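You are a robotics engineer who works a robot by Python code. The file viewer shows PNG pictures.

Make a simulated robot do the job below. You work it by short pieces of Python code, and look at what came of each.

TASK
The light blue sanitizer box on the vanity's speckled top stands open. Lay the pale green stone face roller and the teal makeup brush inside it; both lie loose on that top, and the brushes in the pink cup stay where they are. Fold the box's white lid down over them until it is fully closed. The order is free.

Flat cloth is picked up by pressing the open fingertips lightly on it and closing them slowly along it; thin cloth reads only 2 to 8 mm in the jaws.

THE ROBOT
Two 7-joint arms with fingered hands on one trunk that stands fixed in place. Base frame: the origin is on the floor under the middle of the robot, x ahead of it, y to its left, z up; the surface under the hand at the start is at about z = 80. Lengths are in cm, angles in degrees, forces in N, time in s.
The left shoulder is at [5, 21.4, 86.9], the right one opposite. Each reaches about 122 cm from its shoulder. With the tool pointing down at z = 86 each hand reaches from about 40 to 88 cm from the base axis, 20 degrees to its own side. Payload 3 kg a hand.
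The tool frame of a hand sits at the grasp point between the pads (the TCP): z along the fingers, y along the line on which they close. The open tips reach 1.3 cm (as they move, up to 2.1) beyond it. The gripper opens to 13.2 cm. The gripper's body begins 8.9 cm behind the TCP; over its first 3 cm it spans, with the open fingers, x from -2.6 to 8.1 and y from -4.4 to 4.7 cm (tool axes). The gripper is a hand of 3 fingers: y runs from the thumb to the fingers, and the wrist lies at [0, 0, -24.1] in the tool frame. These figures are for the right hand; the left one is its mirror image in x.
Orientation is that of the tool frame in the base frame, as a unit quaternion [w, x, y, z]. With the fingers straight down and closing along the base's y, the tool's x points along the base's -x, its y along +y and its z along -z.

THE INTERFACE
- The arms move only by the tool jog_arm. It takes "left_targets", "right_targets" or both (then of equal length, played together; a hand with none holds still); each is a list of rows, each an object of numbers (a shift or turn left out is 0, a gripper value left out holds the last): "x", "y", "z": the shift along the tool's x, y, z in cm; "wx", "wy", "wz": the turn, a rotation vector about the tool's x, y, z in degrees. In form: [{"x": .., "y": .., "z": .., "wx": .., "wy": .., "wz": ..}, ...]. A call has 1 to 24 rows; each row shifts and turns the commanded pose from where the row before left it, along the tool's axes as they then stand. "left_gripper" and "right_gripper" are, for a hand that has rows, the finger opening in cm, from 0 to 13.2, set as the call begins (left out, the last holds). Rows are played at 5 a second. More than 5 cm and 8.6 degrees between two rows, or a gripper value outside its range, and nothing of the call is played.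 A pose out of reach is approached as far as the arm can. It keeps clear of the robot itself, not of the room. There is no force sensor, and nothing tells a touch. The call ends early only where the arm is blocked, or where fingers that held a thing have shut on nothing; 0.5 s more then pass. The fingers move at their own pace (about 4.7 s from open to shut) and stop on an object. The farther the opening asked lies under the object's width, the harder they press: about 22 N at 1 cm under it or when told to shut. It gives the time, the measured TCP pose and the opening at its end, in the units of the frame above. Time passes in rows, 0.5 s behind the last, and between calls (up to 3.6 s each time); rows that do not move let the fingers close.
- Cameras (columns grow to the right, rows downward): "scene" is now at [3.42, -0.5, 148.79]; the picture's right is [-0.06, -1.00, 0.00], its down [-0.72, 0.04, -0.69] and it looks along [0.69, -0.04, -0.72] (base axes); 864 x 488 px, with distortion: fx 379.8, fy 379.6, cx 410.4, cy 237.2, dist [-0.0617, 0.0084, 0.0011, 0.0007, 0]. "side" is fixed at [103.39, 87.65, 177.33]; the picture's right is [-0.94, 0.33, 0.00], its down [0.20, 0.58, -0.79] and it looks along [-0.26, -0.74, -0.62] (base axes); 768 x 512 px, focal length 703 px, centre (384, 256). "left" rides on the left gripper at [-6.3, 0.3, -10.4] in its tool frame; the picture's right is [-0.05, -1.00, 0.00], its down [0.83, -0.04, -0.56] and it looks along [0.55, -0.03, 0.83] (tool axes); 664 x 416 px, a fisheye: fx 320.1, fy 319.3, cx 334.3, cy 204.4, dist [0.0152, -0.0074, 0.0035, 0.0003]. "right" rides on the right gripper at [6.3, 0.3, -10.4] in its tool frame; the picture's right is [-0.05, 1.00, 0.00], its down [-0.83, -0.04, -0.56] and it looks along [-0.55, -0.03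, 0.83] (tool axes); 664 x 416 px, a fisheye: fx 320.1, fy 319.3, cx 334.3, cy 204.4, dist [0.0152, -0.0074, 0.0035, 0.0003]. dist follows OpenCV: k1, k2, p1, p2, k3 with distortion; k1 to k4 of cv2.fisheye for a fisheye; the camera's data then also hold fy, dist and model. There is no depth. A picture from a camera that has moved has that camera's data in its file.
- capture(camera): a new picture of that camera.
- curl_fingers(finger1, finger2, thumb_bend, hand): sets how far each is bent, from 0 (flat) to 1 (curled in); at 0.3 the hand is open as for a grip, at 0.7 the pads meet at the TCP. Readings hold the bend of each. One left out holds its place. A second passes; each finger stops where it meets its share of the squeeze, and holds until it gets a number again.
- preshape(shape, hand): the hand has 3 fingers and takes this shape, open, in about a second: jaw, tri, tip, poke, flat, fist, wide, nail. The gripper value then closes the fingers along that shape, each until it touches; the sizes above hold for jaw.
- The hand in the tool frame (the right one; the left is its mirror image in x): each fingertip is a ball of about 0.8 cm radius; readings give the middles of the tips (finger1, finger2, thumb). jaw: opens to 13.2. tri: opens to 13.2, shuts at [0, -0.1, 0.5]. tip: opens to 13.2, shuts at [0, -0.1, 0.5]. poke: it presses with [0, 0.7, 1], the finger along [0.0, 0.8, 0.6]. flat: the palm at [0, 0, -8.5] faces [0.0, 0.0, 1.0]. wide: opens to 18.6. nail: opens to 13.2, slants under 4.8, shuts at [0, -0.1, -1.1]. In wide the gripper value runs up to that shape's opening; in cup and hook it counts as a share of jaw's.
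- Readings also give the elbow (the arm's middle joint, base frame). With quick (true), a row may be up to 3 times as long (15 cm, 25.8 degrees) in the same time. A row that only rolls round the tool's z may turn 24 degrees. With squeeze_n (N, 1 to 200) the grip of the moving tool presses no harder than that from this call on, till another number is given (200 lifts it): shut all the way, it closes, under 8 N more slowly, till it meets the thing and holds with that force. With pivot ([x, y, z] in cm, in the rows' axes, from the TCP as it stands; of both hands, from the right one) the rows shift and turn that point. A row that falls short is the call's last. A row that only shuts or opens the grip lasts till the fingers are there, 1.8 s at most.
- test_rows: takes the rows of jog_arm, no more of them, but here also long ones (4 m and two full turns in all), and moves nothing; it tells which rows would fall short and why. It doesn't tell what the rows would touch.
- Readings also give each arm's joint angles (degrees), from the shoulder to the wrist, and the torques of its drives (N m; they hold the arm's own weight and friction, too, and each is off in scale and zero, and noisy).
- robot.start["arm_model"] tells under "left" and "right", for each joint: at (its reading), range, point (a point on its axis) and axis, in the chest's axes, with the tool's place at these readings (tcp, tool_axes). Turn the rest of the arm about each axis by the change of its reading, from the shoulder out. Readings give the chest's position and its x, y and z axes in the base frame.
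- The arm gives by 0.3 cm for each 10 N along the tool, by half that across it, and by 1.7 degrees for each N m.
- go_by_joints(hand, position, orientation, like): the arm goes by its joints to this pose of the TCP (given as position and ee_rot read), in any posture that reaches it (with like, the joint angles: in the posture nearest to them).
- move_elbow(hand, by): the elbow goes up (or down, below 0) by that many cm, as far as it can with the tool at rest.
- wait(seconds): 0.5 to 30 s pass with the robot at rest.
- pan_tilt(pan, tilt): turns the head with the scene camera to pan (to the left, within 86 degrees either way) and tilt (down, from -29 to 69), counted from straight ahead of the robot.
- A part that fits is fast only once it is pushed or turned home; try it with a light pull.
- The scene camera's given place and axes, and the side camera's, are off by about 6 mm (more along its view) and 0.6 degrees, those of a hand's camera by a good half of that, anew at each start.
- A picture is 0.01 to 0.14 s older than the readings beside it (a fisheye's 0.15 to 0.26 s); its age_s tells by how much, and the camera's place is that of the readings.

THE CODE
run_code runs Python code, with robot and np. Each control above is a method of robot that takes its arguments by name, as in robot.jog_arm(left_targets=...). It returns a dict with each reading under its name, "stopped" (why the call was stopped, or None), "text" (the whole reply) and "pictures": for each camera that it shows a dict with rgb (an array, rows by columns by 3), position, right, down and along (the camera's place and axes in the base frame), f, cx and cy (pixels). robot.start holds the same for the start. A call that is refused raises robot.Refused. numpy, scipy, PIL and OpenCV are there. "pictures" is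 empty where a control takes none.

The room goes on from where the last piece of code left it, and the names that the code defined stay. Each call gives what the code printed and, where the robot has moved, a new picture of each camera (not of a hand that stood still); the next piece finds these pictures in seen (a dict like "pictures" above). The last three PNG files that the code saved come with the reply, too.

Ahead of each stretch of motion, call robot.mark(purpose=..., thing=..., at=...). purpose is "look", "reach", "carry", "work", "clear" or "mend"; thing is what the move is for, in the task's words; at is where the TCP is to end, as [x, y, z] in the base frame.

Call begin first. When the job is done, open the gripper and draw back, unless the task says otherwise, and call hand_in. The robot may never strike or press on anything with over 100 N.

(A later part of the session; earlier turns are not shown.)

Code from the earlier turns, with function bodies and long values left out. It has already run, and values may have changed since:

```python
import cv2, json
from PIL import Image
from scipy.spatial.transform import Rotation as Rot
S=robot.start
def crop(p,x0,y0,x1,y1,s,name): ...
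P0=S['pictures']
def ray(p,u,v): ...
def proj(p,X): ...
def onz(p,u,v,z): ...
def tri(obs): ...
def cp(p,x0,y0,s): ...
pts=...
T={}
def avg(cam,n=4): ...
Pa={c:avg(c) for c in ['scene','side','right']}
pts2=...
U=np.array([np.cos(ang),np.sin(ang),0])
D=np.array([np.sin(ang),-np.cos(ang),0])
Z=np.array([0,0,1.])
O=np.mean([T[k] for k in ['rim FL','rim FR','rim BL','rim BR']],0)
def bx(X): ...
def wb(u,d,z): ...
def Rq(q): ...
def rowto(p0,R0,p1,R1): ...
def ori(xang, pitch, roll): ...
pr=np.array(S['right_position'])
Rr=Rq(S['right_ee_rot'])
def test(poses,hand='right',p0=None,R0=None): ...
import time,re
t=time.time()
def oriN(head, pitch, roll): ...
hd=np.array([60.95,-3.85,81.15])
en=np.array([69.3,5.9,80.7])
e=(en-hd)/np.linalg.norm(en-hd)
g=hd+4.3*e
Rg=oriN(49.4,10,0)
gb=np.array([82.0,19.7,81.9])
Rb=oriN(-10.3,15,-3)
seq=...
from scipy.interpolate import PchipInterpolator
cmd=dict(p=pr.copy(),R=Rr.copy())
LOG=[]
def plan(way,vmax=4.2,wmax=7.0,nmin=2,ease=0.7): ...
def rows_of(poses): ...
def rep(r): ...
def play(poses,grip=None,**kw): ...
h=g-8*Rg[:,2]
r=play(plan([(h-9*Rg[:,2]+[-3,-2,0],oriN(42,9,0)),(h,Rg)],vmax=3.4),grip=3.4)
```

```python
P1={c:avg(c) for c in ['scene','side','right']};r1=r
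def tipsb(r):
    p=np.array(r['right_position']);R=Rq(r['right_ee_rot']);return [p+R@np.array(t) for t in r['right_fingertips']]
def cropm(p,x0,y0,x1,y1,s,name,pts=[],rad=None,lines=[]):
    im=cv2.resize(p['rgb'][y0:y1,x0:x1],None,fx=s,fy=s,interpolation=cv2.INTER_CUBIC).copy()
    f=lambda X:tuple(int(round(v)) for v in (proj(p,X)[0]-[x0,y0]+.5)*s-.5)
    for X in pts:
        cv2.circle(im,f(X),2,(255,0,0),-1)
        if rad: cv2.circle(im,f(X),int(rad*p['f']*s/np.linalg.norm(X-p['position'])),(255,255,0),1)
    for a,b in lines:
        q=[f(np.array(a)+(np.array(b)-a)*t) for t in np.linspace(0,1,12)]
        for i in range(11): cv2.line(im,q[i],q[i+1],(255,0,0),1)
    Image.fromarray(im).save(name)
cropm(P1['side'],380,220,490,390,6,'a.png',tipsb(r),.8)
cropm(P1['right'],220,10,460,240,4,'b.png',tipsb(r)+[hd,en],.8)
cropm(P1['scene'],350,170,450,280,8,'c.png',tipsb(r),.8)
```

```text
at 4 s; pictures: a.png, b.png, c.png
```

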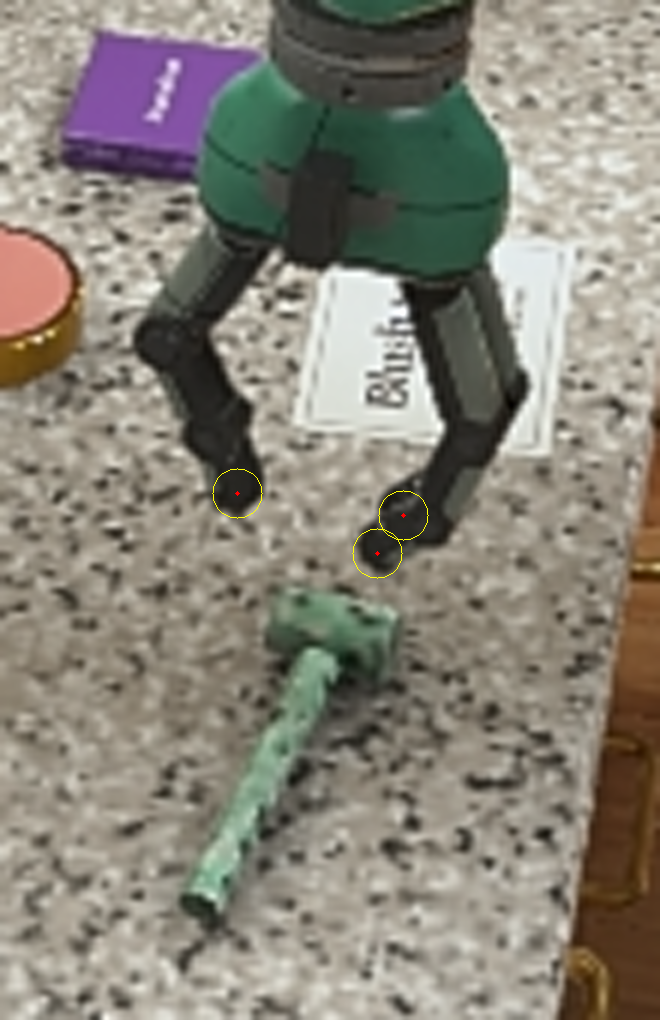

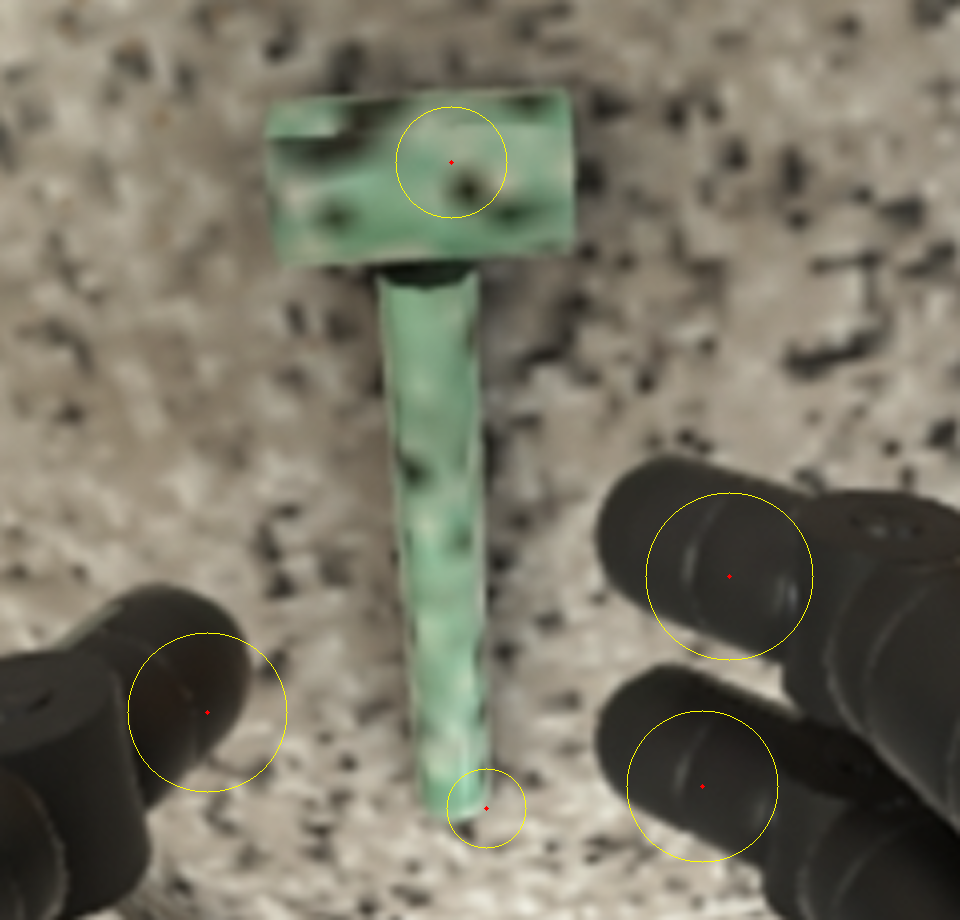

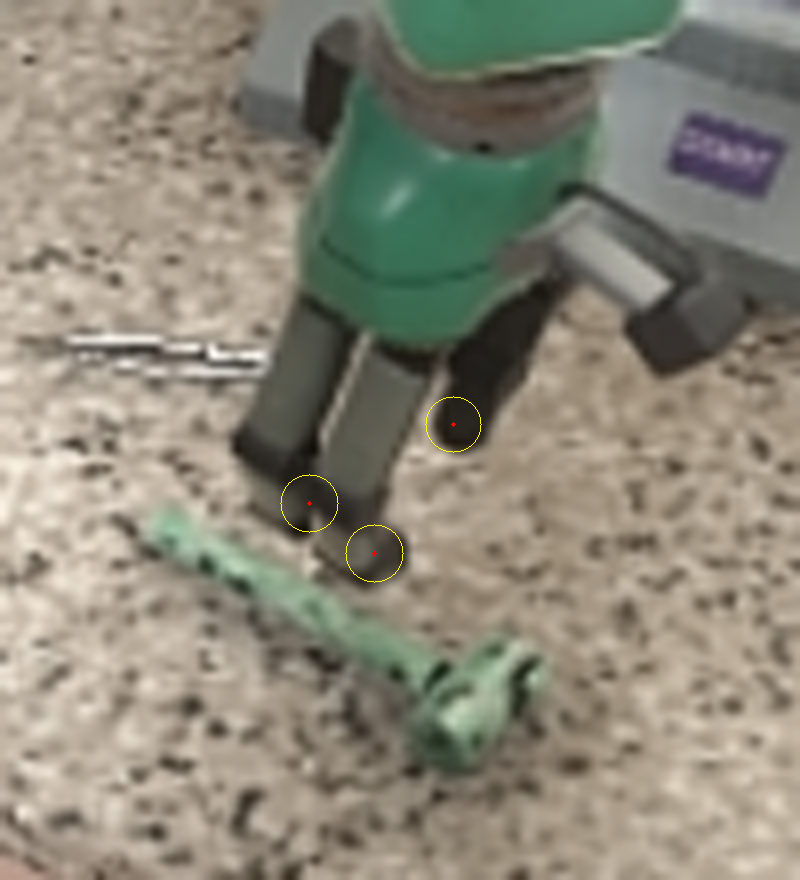

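```python
def circ(p,x0,y0,x1,y1,s,cs,gam=0.55):
    im=cv2.resize(p['rgb'][y0:y1,x0:x1],None,fx=s,fy=s,interpolation=cv2.INTER_CUBIC)
    im=(255*(im/255.)**gam).astype(np.uint8).copy()
    for u,v,rr in cs: cv2.circle(im,(u,v),rr,(255,0,0),1)
    return im
Image.fromarray(np.hstack([circ(Pa['right'],110,110,210,230,6,[]),circ(Pa['right'],460,110,560,230,6,[])])).save('a.png')
Image.fromarray(circ(P1['right'],90,100,580,416,2.5,[])).save('b.png')
crop(Pa['side'],150,195,345,400,6,'c.png')
```

```text
at 4 s; pictures: a.png, b.png, c.png
```

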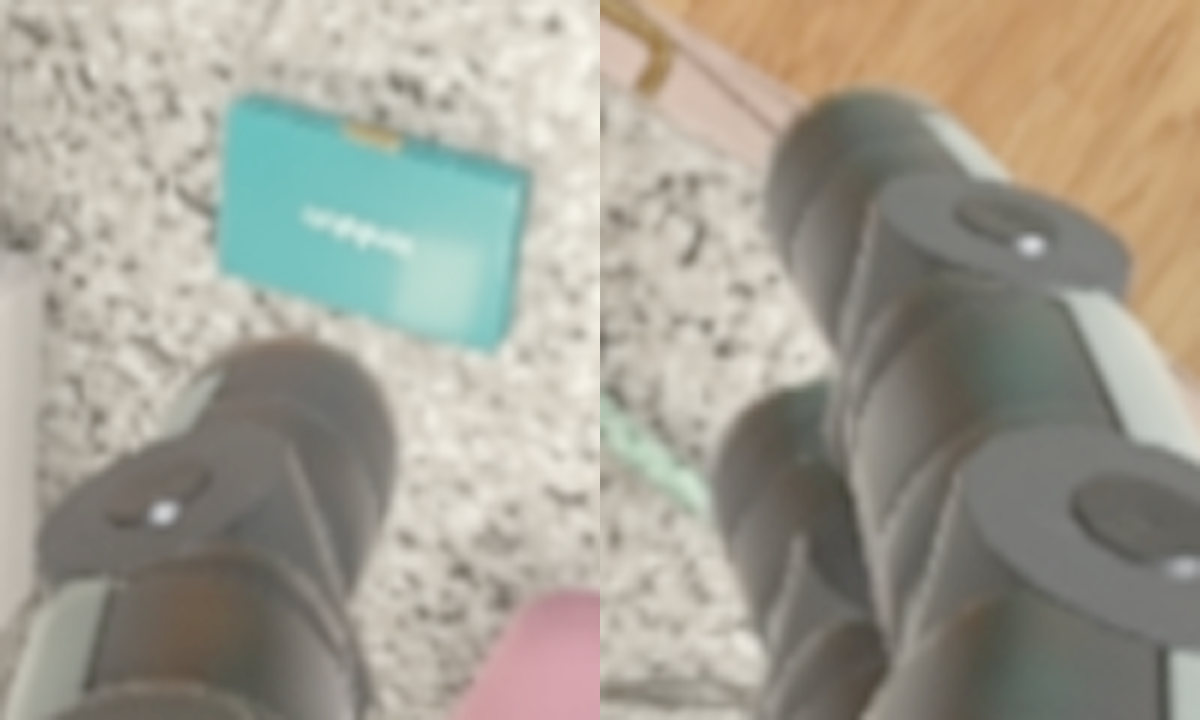

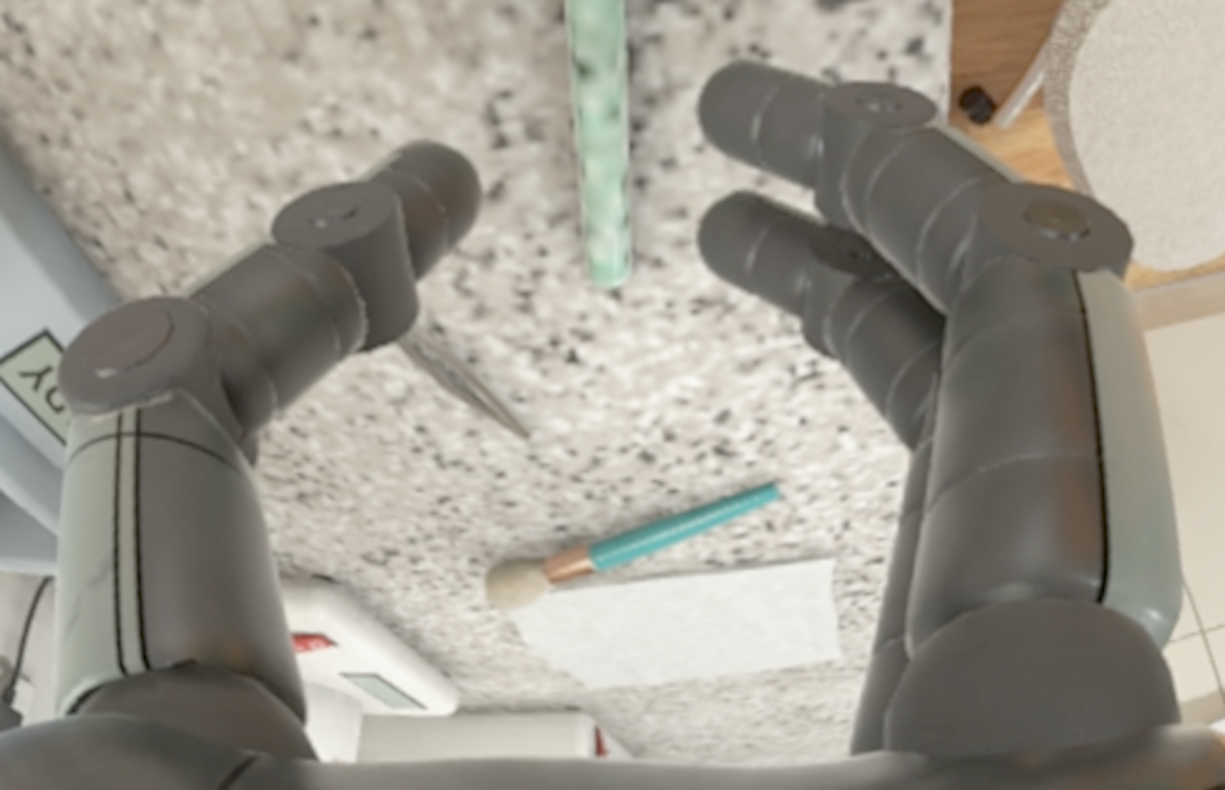

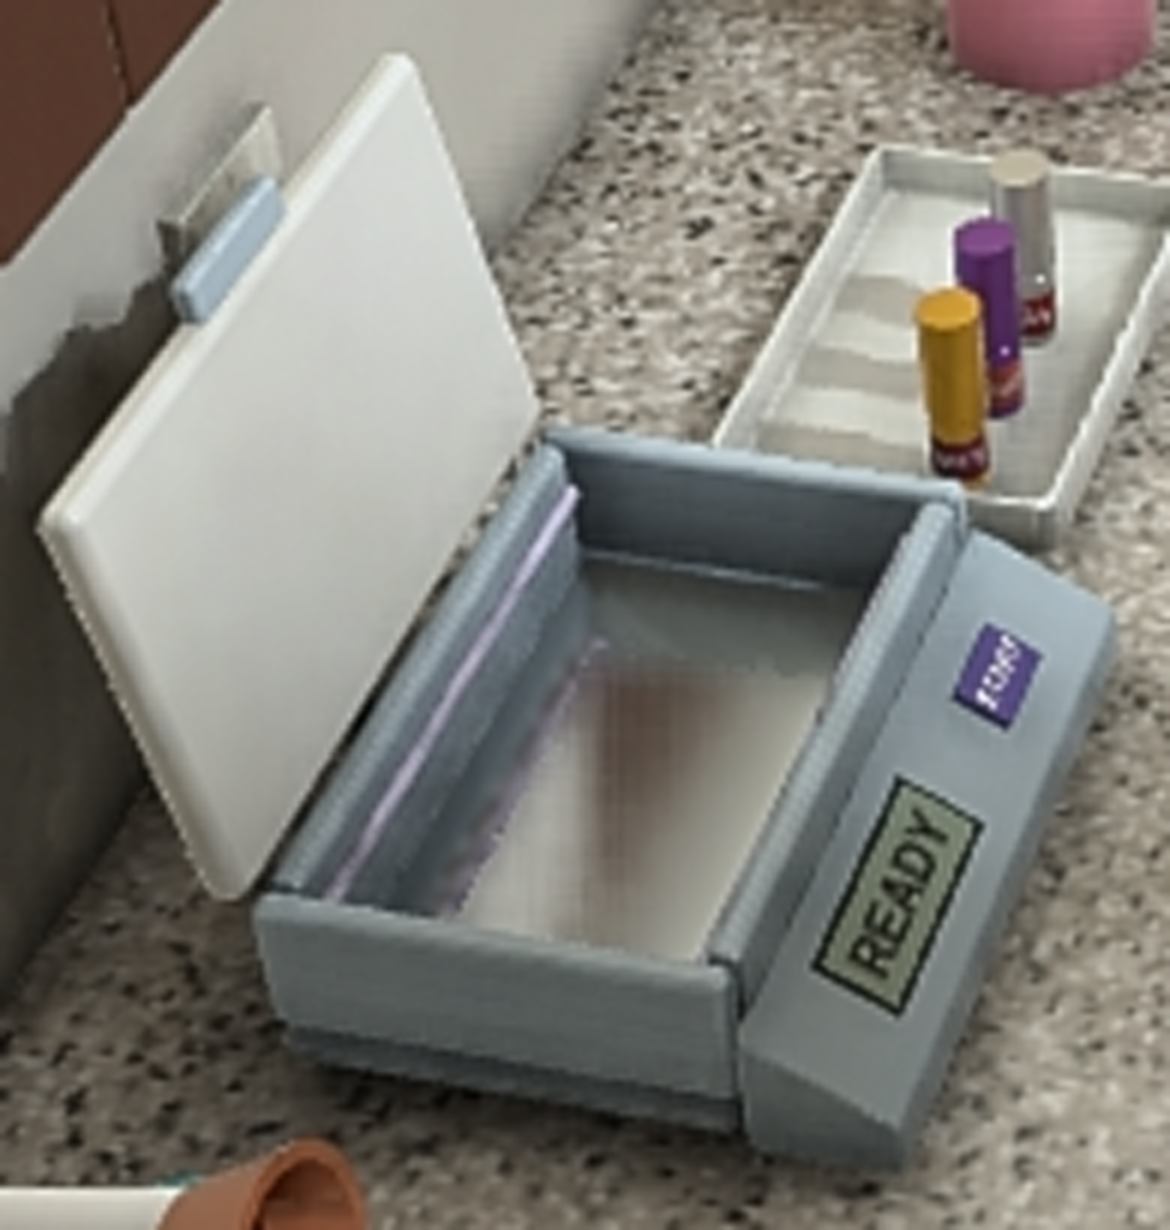

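```python
from scipy.optimize import least_squares
for PP in (Pa,P1,P0):
    for c in PP: PP[c]['cam']=c
CAL={c:np.zeros(6) for c in ['scene','side','right']}
def cal(p,C=None):
    c=(C or CAL)[p['cam']];M=np.stack([p['right'],p['down'],p['along']],1)
    M2=M@Rot.from_rotvec(c[3:],degrees=True).as_matrix();q=dict(p)
    q['position']=p['position']+M@c[:3];q['right'],q['down'],q['along']=M2.T;return q
res=0.1;ug=np.arange(-70,45,res);dg=np.arange(-41,10,res)
UU,DD=np.meshgrid(ug,dg)
def ortho(p,z=80):
    X=O+UU[...,None]*U+DD[...,None]*D+z*Z
    uv=proj(p,X.reshape(-1,3)).reshape(*UU.shape,2).astype(np.float32)
    uv[((X-p['position'])@p['along'])<0.5]=-10
    im=cv2.remap(p['rgb'],uv[...,0],uv[...,1],cv2.INTER_CUBIC)
    gI=cv2.cvtColor(im,cv2.COLOR_RGB2GRAY).astype(np.float32)
    return im,cv2.GaussianBlur(gI,(0,0),2)-cv2.GaussianBlur(gI,(0,0),8)
def match(pa,pb,z=80,w=28,sr=14,th=0.72,step=45):
    qa,qb=cal(pa),cal(pb);ia,a=ortho(qa,z);ib,b=ortho(qb,z);out=[]
    for j in range(w+sr,a.shape[0]-w-sr,step):
        for i in range(w+sr,a.shape[1]-w-sr,step):
            t=a[j-w:j+w+1,i-w:i+w+1]
            if min(t[:w,:w].std(),t[w:,:w].std(),t[:w,w:].std(),t[w:,w:].std())<3:continue
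            cc=ia[j-w:j+w+1,i-w:i+w+1].astype(float)
            if (cc[...,0]-cc[...,2]).std()>6 or (cc[...,0]-cc[...,1]).std()>5:continue
            m=cv2.matchTemplate(b[j-w-sr:j+w+sr+1,i-w-sr:i+w+sr+1],t,cv2.TM_CCOEFF_NORMED)
            y,x=np.unravel_index(m.argmax(),m.shape)
            if m[y,x]<th or y in(0,2*sr) or x in (0,2*sr):continue
            dx=.5*(m[y,x-1]-m[y,x+1])/(m[y,x-1]-2*m[y,x]+m[y,x+1]);dy=.5*(m[y-1,x]-m[y+1,x])/(m[y-1,x]-2*m[y,x]+m[y+1,x])
            out.append((*proj(qa,wb(ug[i],dg[j],z))[0],*proj(qb,wb(ug[i]+(x+dx-sr)*res,dg[j]+(y+dy-sr)*res,z))[0]))
    return np.array(out)
def camdirs(p,uv):
    M=np.stack([p['right'],p['down'],p['along']],1);return np.array([M.T@ray(p,u,v)[1] for u,v in uv])
pairs=[]
def addpair(pa,pb):
    m=match(pa,pb);print(pa['cam'],pb['cam'],len(m))
    if len(m): pairs.append((pa,pb,camdirs(pa,m[:,:2]),camdirs(pb,m[:,2:])))
for pa,pb in [(Pa['scene'],Pa['side']),(Pa['right'],Pa['side']),(Pa['right'],Pa['scene']),(Pa['side'],P1['right']),(Pa['scene'],P1['right']),(Pa['right'],P1['right'])]: addpair(pa,pb)
t0=tipsb(S);t1=tipsb(r1)
a1=cp(P1['right'],220,10,4);a2=cp(Pa['right'],110,110,6);a3=cp(Pa['right'],360,110,6);a4=cp(P1['side'],380,220,6);a5=cp(P1['scene'],350,170,8);a6=cp(Pa['scene'],500,0,5);a7=cp(Pa['side'],540,80,5)
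pl=np.array(S['left_position']);Rl=Rq(S['left_ee_rot']);tl=[pl+Rl@np.array(t) for t in S['left_fingertips']]
known=[(a1(677,536),t1[0]),(a1(669,737),t1[1]),(a1(166,670),t1[2]),(a2(288,447),t0[2]),(a3(868,190),t0[0]),(a3(808,482),t0[1]),
(a4(236,489),t1[2]),(a4(379,546),t1[1]),(a5(462,420),t1[2]),
(a6(160,838),t0[0]),(a6(790,817),t0[2]),(a7(200,478),tl[2]),(a7(441,790),tl[0]),(a7(522,776),tl[1])]
names=['scene','side','right']
def resid(x,show=False):
    C={n:x[6*i:6*i+6] for i,n in enumerate(names)};z=x[18];out=[]
    for n in names:
        k=.6 if n=='right' else 1;out+=list(C[n]/(k*np.array([.5,.5,.8,.5,.5,.5])))
    out.append((z-80)/.5)
    for pa,pb,da,db in pairs:
        X=[]
        for p,dd in((pa,da),(pb,db)):
            q=cal(p,C);d=dd@np.stack([q['right'],q['down'],q['along']]);X.append(q['position']+d*((z-q['position'][2])/d[:,2])[:,None])
        e=(X[0]-X[1])[:,:2];out+=list((e/.1*min(1,np.sqrt(10/len(e)))).ravel())
        if show:print(pa['cam'],pb['cam'],e.mean(0),e.std(0))
    for (p,u,v),X in known:
        o,d=ray(cal(p,C),u,v);e=(X-o)-d*(d@(X-o));out+=list(e/(.07 if p['cam']=='right' else .12))
        if show:print(p['cam'],e)
    return np.array(out)
def solve():
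    global CAL,ZT
    s=least_squares(resid,np.r_[np.zeros(18),80],loss='soft_l1');resid(s.x,True)
    CAL={n:s.x[6*i:6*i+6] for i,n in enumerate(names)};ZT=s.x[18];print(CAL,ZT,np.sqrt(np.diag(np.linalg.inv(s.jac.T@s.jac))))
solve()
```

```text
scene side 85
right side 59
right scene 74
side right 20
scene right 25
right right 6
scene side [-0.    0.01] [0.03 0.03]
right side [-0. -0.] [0.04 0.03]
right scene [-0. -0.] [0.03 0.04]
side right [-0.01 -0.01] [0.03 0.05]
scene right [ 0.01 -0.08] [0.13 0.37]
right right [-0.03 -0.02] [0.04 0.04]
right [-0.07  0.03 -0.  ]
right [0.1  0.02 0.06]
right [0.   0.04 0.02]
right [-0.02 -0.01 -0.  ]
right [ 0.04 -0.26 -0.13]
right [-0.02 -0.14 -0.09]
side [-0.08 -0.1   0.14]
side [ 0.04 -0.08  0.06]
scene [-0.07  0.03 -0.08]
scene [-0.05 -0.03 -0.05]
scene [ 0.08  0.1  -0.02]
side [-0.14  0.14 -0.05]
side [ 0.03 -0.09  0.07]
side [-0.   -0.02  0.03]
{'scene': array([-0.7 ,  0.32, -0.09,  0.2 ,  0.3 ,  0.3 ]), 'side': array([ 0.  , -0.31, -0.18, -0.26, -0.01,  0.02]), 'right': array([ 0.34,  0.37, -0.04, -0.12,  0.26,  0.23])} 80.13796421018054 [0.18 0.13 0.1  0.08 0.12 0.08 0.2  0.13 0.23 0.06 0.08 0.09 0.05 0.04
 0.07 0.06 0.07 0.1  0.07]
at 4 s; pictures: none, as the robot has not moved
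```

```python
def tric(obs): return tri([(cal(p),u,v) for p,u,v in obs])
def onzc(o,z): return onz(cal(o[0]),o[1],o[2],z)
for k,o in {**pts,**pts2}.items():
    T[k],e_=tric(o);print(k,T[k],bx(T[k]),e_)
a8=cp(P1['right'],90,100,2.5)
hd,e_=tric([a1(423,178),a4(333,634),a5(478,706)]);print('head',hd,e_)
en,e_=tric([a1(455,790),a4(200,908),a5(150,522)]);print('end',en,e_)
print('neck',onzc(a1(430,300),81.3),onzc(a1(444,580),81.0))
print('brush end',tric(pts['brush end']+[a8(779,491)]),'ferr',tric(pts['brush ferr']+[a8(593,558)]),'tip',tric(pts['brush tip']+[a8(487,590)]))
# finger joints in tool frame
def tool_on_x(o,r,x):
    p=np.array(r['right_position']);R=Rq(r['right_ee_rot']);oo,d=ray(cal(o[0]),o[1],o[2]);oo=R.T@(oo-p);d=R.T@d;return oo+d*(x-oo[0])/d[0]
for n,o,x in [('f dip',a8(880,103),2.25),('f dip out',a8(937,110),2.2),('f pip',a8(1055,222),2.3),('f pip out',a8(1134,245),2.25),('f mcp',a8(1033,715),2.3),('t dip',a8(337,215),1.1),('t dip out',a8(272,230),1.05),('t pip',a8(135,350),1.2),('t pip out',a8(58,380),1.15),('t mcp',a8(190,790),1.2)]:
    print(n,tool_on_x(o,r1,x))
for n,o,x in [('t pip out',a4(133,345),0),('t pip',a4(165,340),0),('f1 pip out',a4(530,385),2),('t dip out',a4(182,435),0)]: print('side',n,tool_on_x(o,r1,x))
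for n,o,x in [('f dip',a3(1000,230),2.25),('f pip',a3(1135,520),2.3),('t dip',a2(160,497),1.1),('t pip',(Pa['right'],123,247),1.2)]: print('open',n,tool_on_x(o,S,x))
crop(Pa['scene'],375,75,510,215,8,'a.png')
crop(Pa['right'],330,230,470,390,7,'b.png')
```

```text
rim FL [93.84  0.14 87.11] [11.85 -7.45 87.11] [0.13, 0.13, 0.08]
rim FR [ 81.97 -19.38  86.89] [-11.    -7.41  86.89] [0.1, 0.17, 0.22]
rim BL [106.64  -7.46  87.03] [12.03  7.43 87.03] [0.06, 0.09, 0.14]
rim BR [ 94.55 -27.43  86.77] [-11.32   7.52  86.77] [0.27, 0.09, 0.27]
lid TL [109.57  -8.89 101.62] [ 12.34  10.67 101.62] [0.15, 0.14, 0.15]
lid TR [ 96.92 -28.99 101.76] [-11.42  10.35 101.76] [0.07, 0.28, 0.23]
tab [103.61 -19.03 102.71] [  0.57  10.87 102.71] [0.12, 0.16, 0.08]
start [ 82.59 -13.25  83.96] [ -5.44 -10.08  83.96] [0.02, 0.03, 0.04]
ready [88.   -4.84 83.7 ] [ 4.56 -9.85 83.7 ] [0.05, 0.06, 0.02]
blush [ 66.47 -23.28  82.29] [-22.4  -18.62  82.29] [0.04, 0.05, 0.06]
roller head [61.19 -3.41 81.31] [ -8.19 -33.47  81.31] [0.14, 0.03, 0.13]
roller end [69.48  6.14 80.84] [  4.28 -31.37  80.84] [0.02, 0.02]
brush end [73.65 21.58 80.63] [ 19.63 -35.86  80.63] [0.02, 0.02]
brush ferr [83.7  19.64 81.52] [ 23.21 -26.28  81.52] [0.24, 0.24]
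brush tip [90.52 18.44 82.02] [ 25.74 -19.83  82.02] [0.12, 0.12]
card [ 58.03 -14.54  80.12] [-19.34 -30.38  80.12] [0.18, 0.06, 0.18]
tw [76.77  1.74 80.52] [  4.32 -22.87  80.52] [0.09, 0.02, 0.09]
mirror BL [109.63 -14.89 106.36] [  7.24  13.85 106.36] [0.05, 0.01, 0.04]
mirror seam [105.36 -21.45 106.5 ] [ -0.58  13.63 106.5 ] [0.16, 0.03, 0.14]
bulb [104.39 -16.13 124.06] [  3.46  10.02 124.06] [0.04, 0.04]
outlet TL [123.36   1.57  97.25] [28.45 16.99 97.25] [0.02, 0.02]
outlet TR [119.73  -4.09  97.57] [21.73 16.84 97.57] [0.16, 0.16]
nozzle [106.22  26.23 108.7 ] [ 40.57 -10.48 108.7 ] [0.0, 0.0]
steamer sw [102.08  13.54  84.  ] [27.57 -7.41 84.  ] [0.05, 0.05]
steamer top [116.44  20.19 101.28] [ 40.74   1.38 101.28] [0.28, 0.28]
head [61.23 -3.43 81.19] [0.1, 0.04, 0.07]
end [69.52  6.04 80.81] [0.21, 0.07, 0.22]
neck [62.53 -1.99 81.3 ] [66.    1.92 81.  ]
brush end (array([73.67, 21.61, 80.7 ]), [0.07, 0.03, 0.07]) ferr (array([83.69, 19.61, 81.44]), [0.26, 0.22, 0.08]) tip (array([90.53, 18.36, 81.81]), [0.23, 0.11, 0.18])
f dip [ 2.25  3.64 -1.84]
f dip out [ 2.2   4.36 -1.95]
f pip [ 2.3   4.52 -4.77]
f pip out [ 2.25  5.25 -5.14]
f mcp [ 2.3   2.39 -9.19]
t dip [ 1.1  -3.2  -1.94]
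t dip out [ 1.05 -4.09 -2.14]
t pip [ 1.2  -4.8  -4.75]
t pip out [ 1.15 -5.68 -5.2 ]
t mcp [ 1.2  -2.34 -9.19]
side t pip out [ 0.   -6.42 -3.51]
side t pip [ 0.   -5.4  -3.97]
side f1 pip out [ 2.    5.74 -4.37]
side t dip out [-0.   -4.55 -0.73]
open f dip [ 2.25  6.66 -2.54]
open f pip [ 2.3   5.66 -5.39]
open t dip [ 1.1  -6.64 -2.11]
open t pip [ 1.2  -5.23 -5.26]
at 4 s; pictures: a.png, b.png
```

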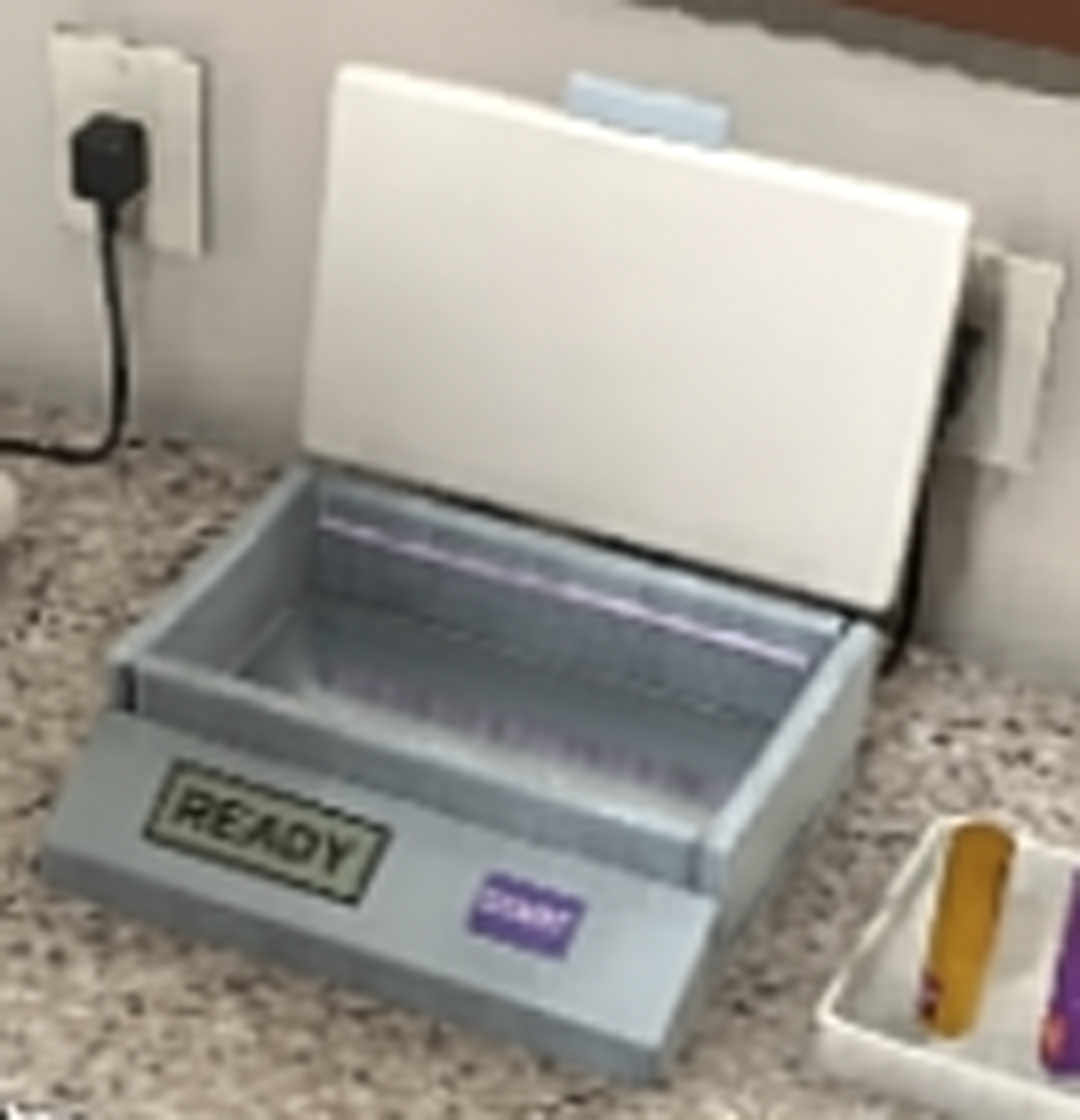

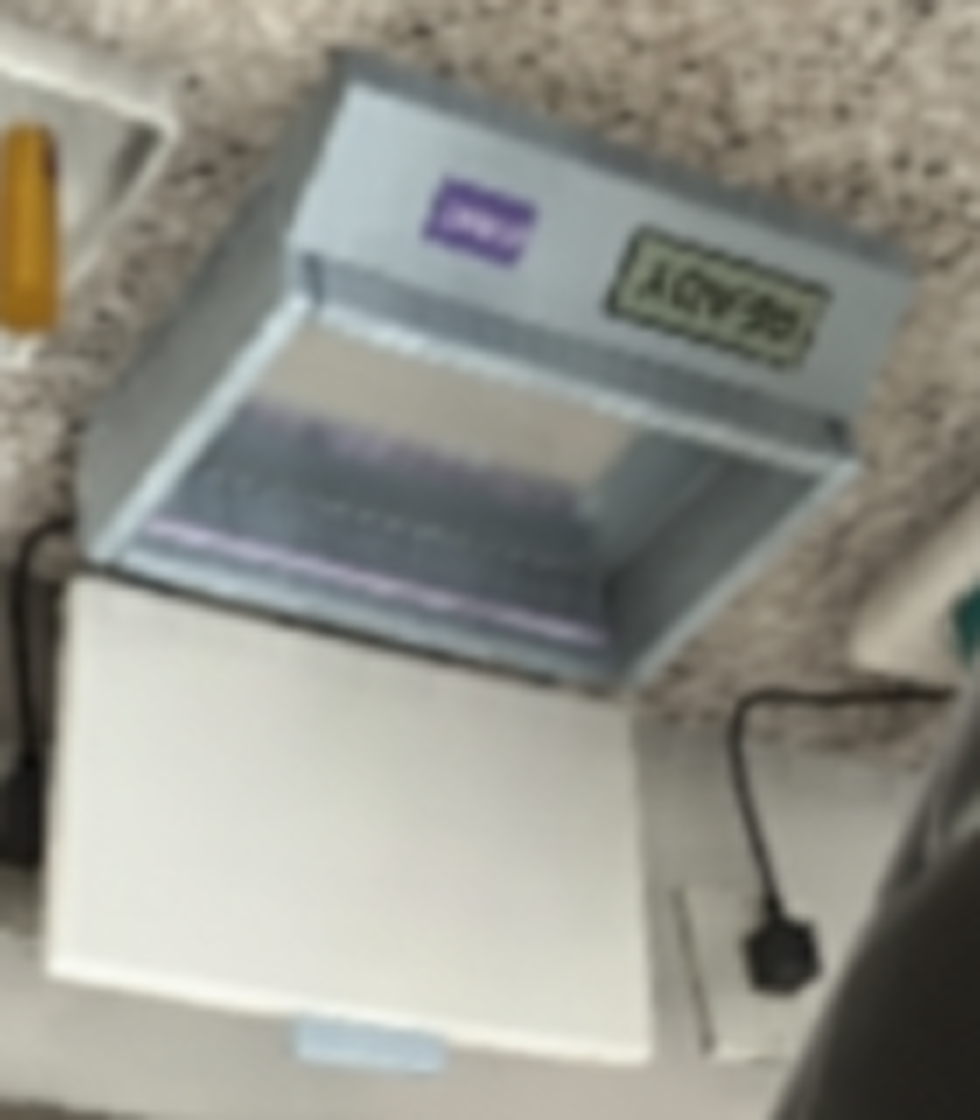

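```python
def onb(o,ax,val):
    oo,d=ray(cal(o[0]),o[1],o[2]);a=bx(oo);dd=np.array([d@U,d@D,d[2]]);return a+dd*(val-a[ax])/dd[ax]
s1=cp(Pa['side'],150,195,6);s2=cp(Pa['scene'],375,75,8);s3=cp(Pa['right'],330,230,7)
print('floor BL',bx(tric([s2(318,590),s3(606,572)])[0]))
print('tube R',onb(s1(578,490),0,-10.3),'tube L',bx(tric([s2(320,520),s3(604,638)])[0]))
print('floor on right wall',onb(s1(584,551),0,-10.3),onb(s1(720,570),0,-10.3),onb(s1(860,590),0,-10.3))
print('floor on back wall',onb(s2(700,703),1,6.5),onb(s3(400,522),1,6.5),onb(s1(470,715),1,6.5))
print('floor on left wall',onb(s2(262,640),0,11))
for n,o in [('in BR',s1(563,451)),('in BL',s1(305,892)),('in FL',s1(705,960)),('in FR',s1(920,510)),('out FL',s1(735,968)),('out BL',s1(252,900)),('out BR',s1(548,425)),('out FR',s1(965,484)),('sc in FL',s2(150,648)),('sc in FR',s2(700,822)),('r in FR',s3(312,322)),('r in FL',s3(822,475))]: print(n,onb(o,2,87.0))
def boxlines(u0,u1,d0,d1,z): 
    c=[wb(u0,d0,z),wb(u1,d0,z),wb(u1,d1,z),wb(u0,d1,z)];return [(c[i],c[(i+1)%4]) for i in range(4)]
L=boxlines(-11.35,12.15,-7.55,7.55,87)+boxlines(-10.35,11.15,-6.55,6.55,87)+boxlines(-10.35,11.15,-6.55,6.55,82)
cropm(cal(Pa['side']),180,250,345,400,6,'a.png',lines=L)
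cropm(cal(Pa['scene']),375,120,510,215,8,'b.png',lines=L)
cropm(cal(P1['right']),0,90,160,340,4,'c.png',lines=L)
```

```text
floor BL [10.16  5.   83.33]
tube R [-10.3    6.19  84.99] tube L [11.1   6.98 85.04]
floor on right wall [-10.3    6.33  82.21] [-10.3    1.38  82.25] [-10.3   -3.65  82.28]
floor on back wall [-5.18  6.5  82.22] [ 1.72  6.5  81.94] [-0.77  6.5  83.16]
floor on left wall [11.    1.92 82.69]
in BR [-9.91  6.31 87.  ]
in BL [11.29  6.28 87.  ]
in FL [11.4  -6.36 87.  ]
in FR [-9.52 -6.39 87.  ]
out FL [11.52 -7.33 87.  ]
out BL [11.94  7.69 87.  ]
out BR [-11.12   7.32  87.  ]
out FR [-11.13  -7.46  87.  ]
sc in FL [11.28 -6.03 87.  ]
sc in FR [-9.92 -6.43 87.  ]
r in FR [-10.06  -6.57  87.  ]
r in FL [11.03 -6.32 87.  ]
at 4 s; pictures: a.png, b.png, c.png
```

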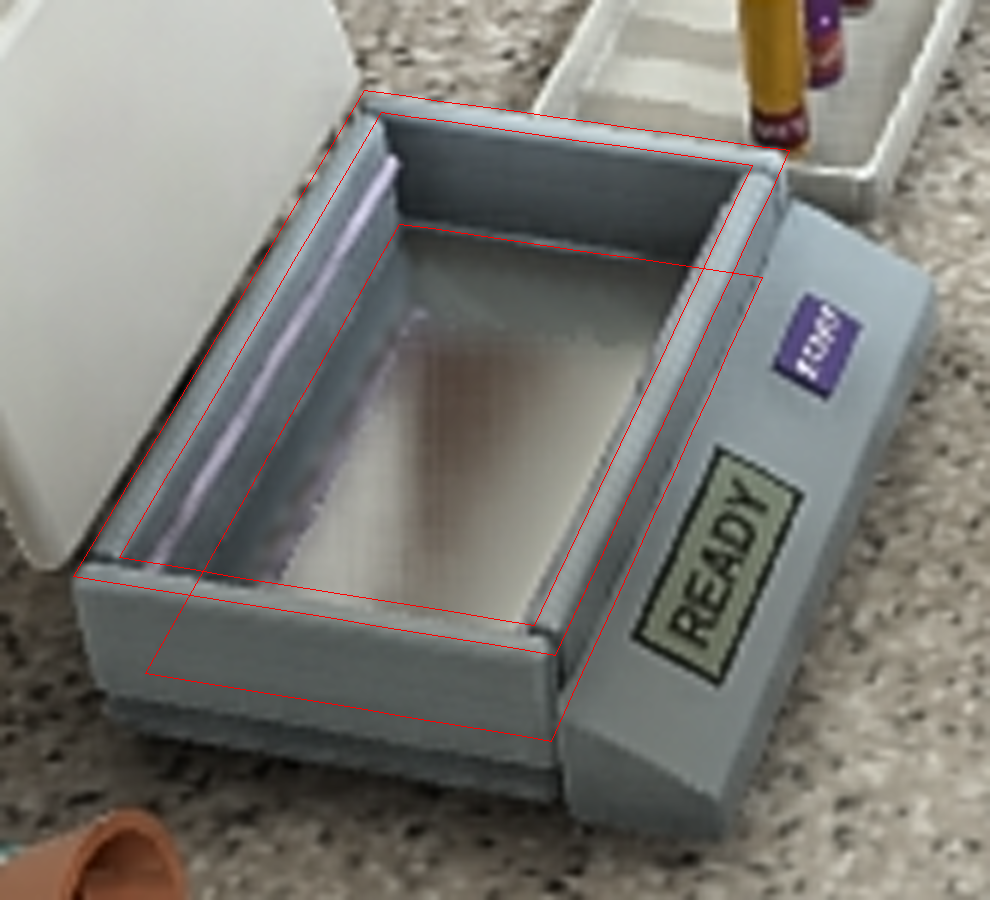

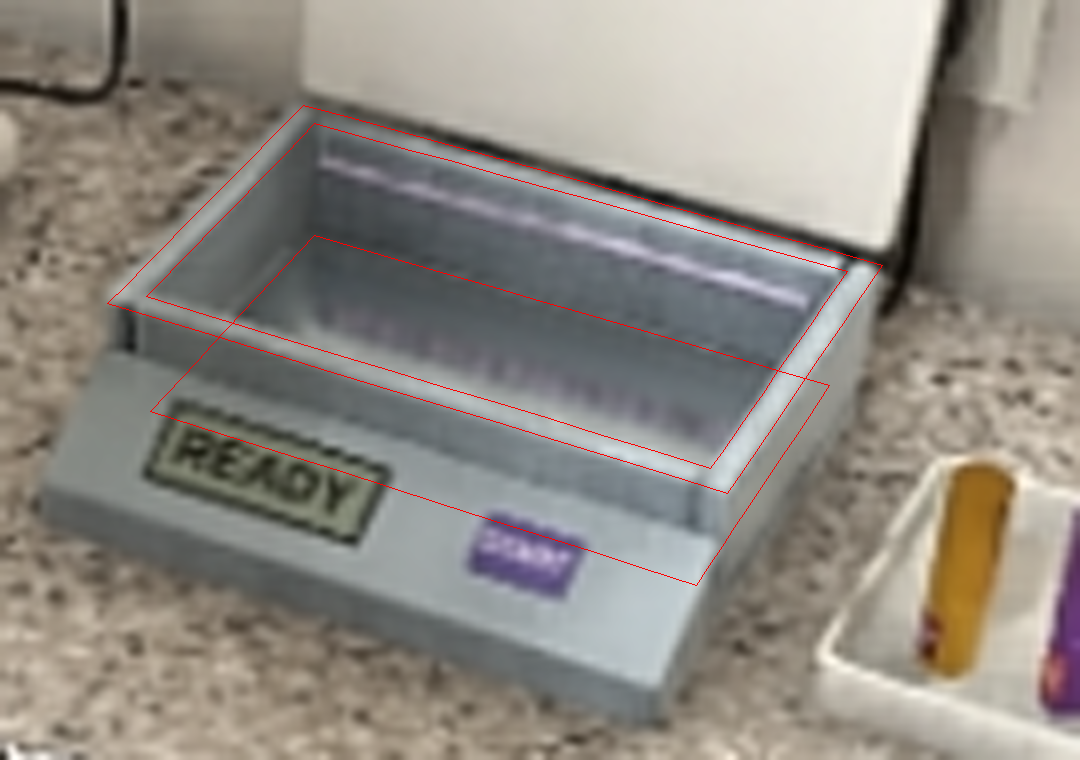

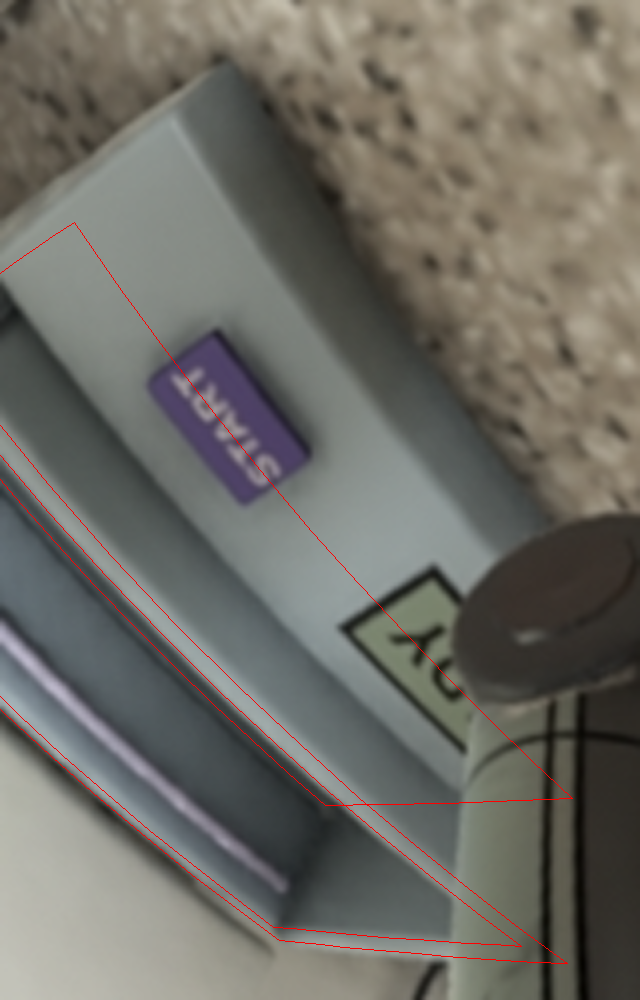

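```python
hd=np.array([61.25,-3.42,81.3]);en=np.array([69.55,6.02,80.8])
e=(en-hd)/np.linalg.norm(en-hd);head=np.degrees(np.arctan2(e[1],e[0]));print(head)
Rg=oriN(head,8,1)
c=hd+4.3*e
g=c-0.5*Rg[:,2]+0.05*Rg[:,1]
g[2]+=80.12+0.87-(g+Rg@[1.2,2.45,.52])[2];print(c,g)
robot.mark(purpose='reach',thing='pale green stone face roller',at=g.tolist())
r=play(plan([(g-3*Rg[:,2],Rg),(g,Rg)],vmax=2.2,ease=0.5),grip=2.8)
P2={c:dict(avg(c,2),cam=c) for c in ['side','right']};r2=r
cropm(cal(P2['side']),380,260,490,390,6,'a.png',tipsb(r),.8)
cropm(cal(P2['right']),200,0,460,340,3,'b.png',tipsb(r)+[hd,en],.8)
```

```text
48.67686023772799
[64.09 -0.19 81.13] [64.   -0.21 81.71]
6 rows
t 5.3 stopped None p [64.02 -0.3  81.67] box [ -4.06 -32.68  81.67] err [ 0.02 -0.09 -0.04] rot err [-0.02  0.01  0.09] w 2.66
 tips tool [[1.23, 2.24, 0.66], [-1.22, 2.16, 0.53], [0.04, -2.29, 0.39]] bend [0.61, 0.61, 0.62]
 tips base [array([61.61,  0.33, 80.81]), array([63.25,  2.09, 81.28]), array([65.75, -1.81, 81.32])]
 tips box [array([ -4.78, -35.07,  80.81]), array([ -2.43, -34.58,  81.28]), array([ -4.45, -30.42,  81.32])]
 q [-21.6, 13.7, 3.8, 22.4, -3.5, 14.0, -120.0] tau [-0.1, -18.96, -0.82, -5.25, 0.04, 0.08, -0.01] elbow [44.91, -9.44, 127.74]
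at 5 s; pictures: scene, right, side, a.png, b.png
```

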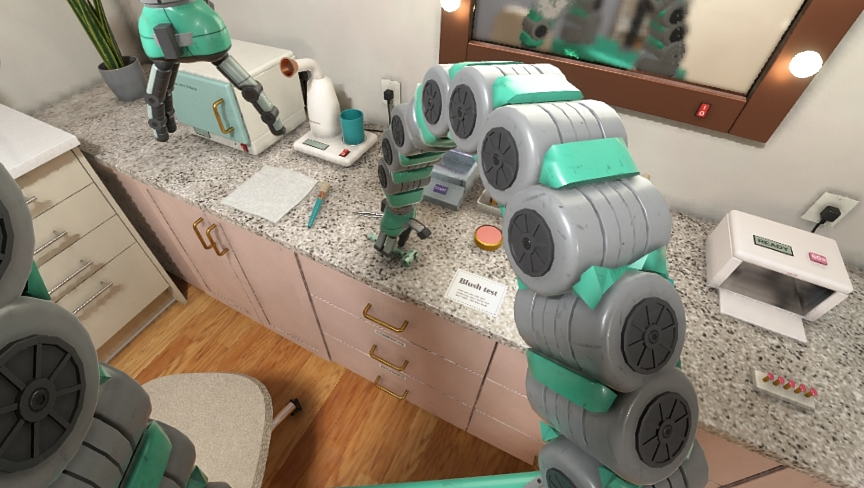

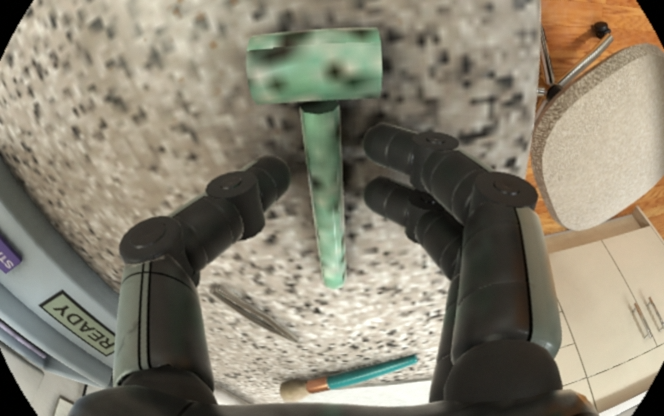

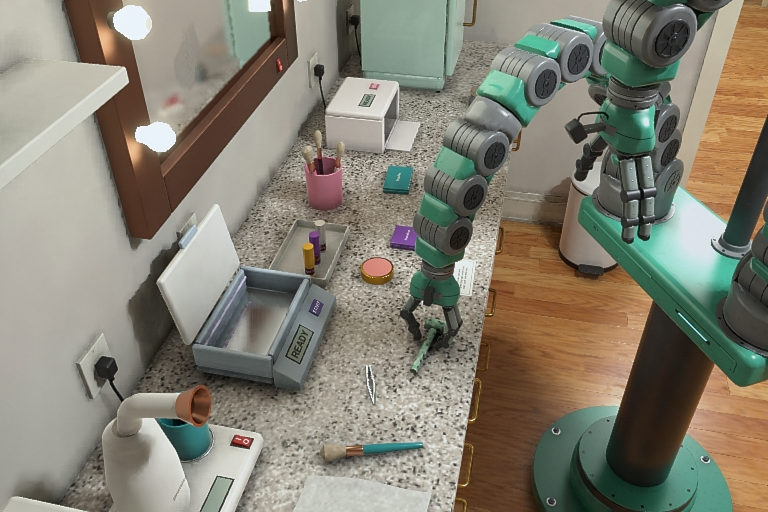

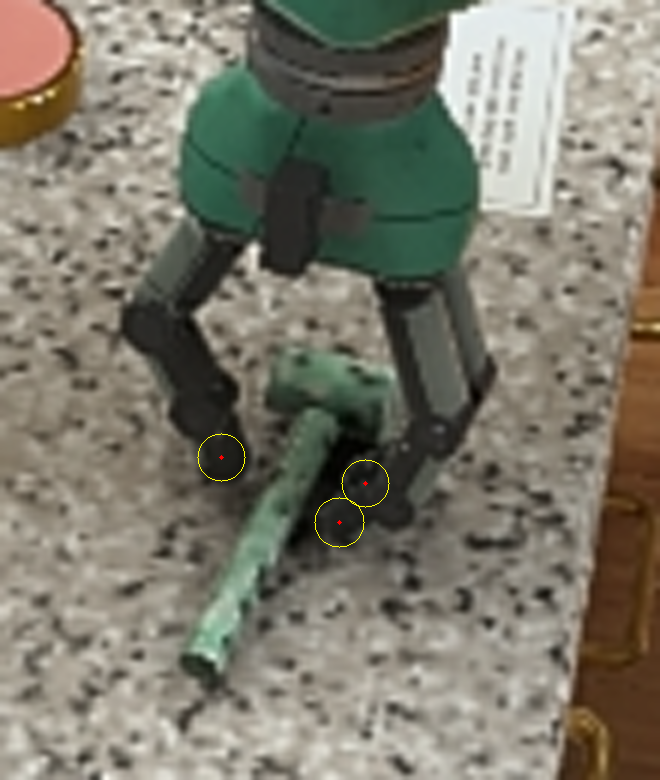

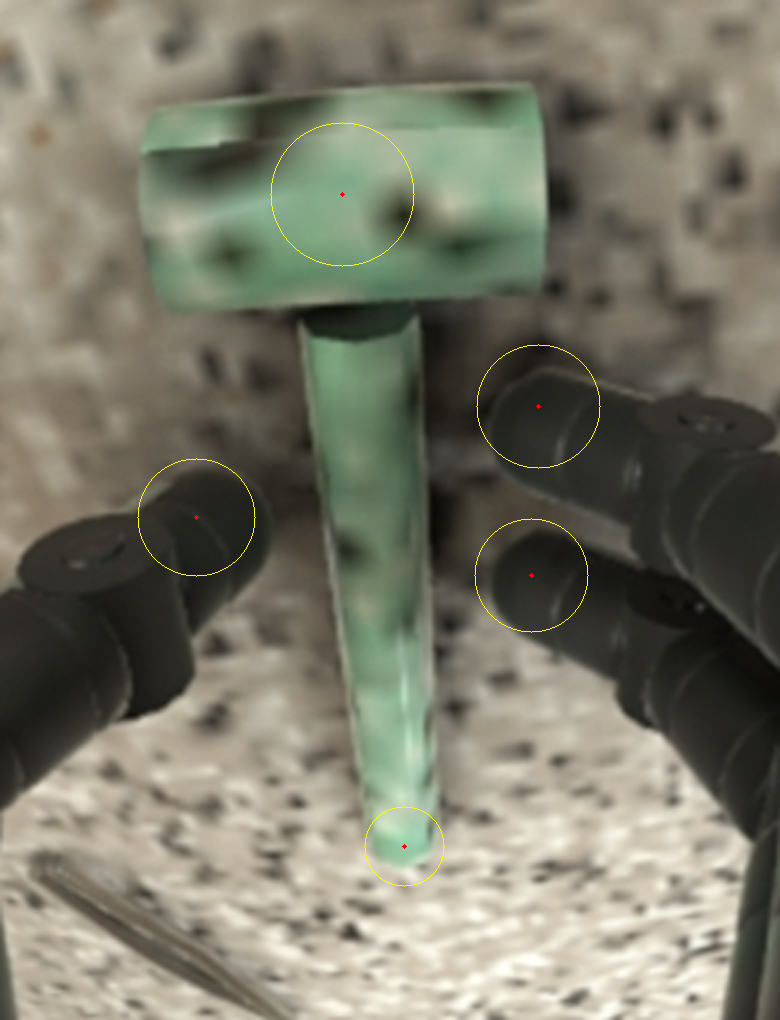

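```python
r=play([(cmd['p'],cmd['R'])],grip=0,squeeze_n=12)
```

```text
1 rows
t 6.7 stopped None p [64.02 -0.31 81.66] box [ -4.07 -32.68  81.66] err [ 0.02 -0.1  -0.05] rot err [-0.02  0.01  0.09] w 0.87
 tips tool [[1.25, 1.31, 0.49], [-1.2, 1.2, 0.53], [-0.12, -1.2, 0.45]] bend [0.67, 0.67, 0.67]
 tips base [array([62.27, -0.33, 80.98]), array([63.96,  1.43, 81.28]), array([65.05, -0.97, 81.25])]
 tips box [array([ -5.  , -34.16,  80.98]), array([ -2.62, -33.63,  81.28]), array([ -4.1 , -31.46,  81.25])]
 q [-21.6, 13.7, 3.8, 22.4, -3.5, 14.0, -120.0] tau [-0.32, -20.66, -0.73, -5.92, 0.11, -0.2, 0.01] elbow [44.91, -9.44, 127.74]
at 7 s; pictures: scene, right, side
```

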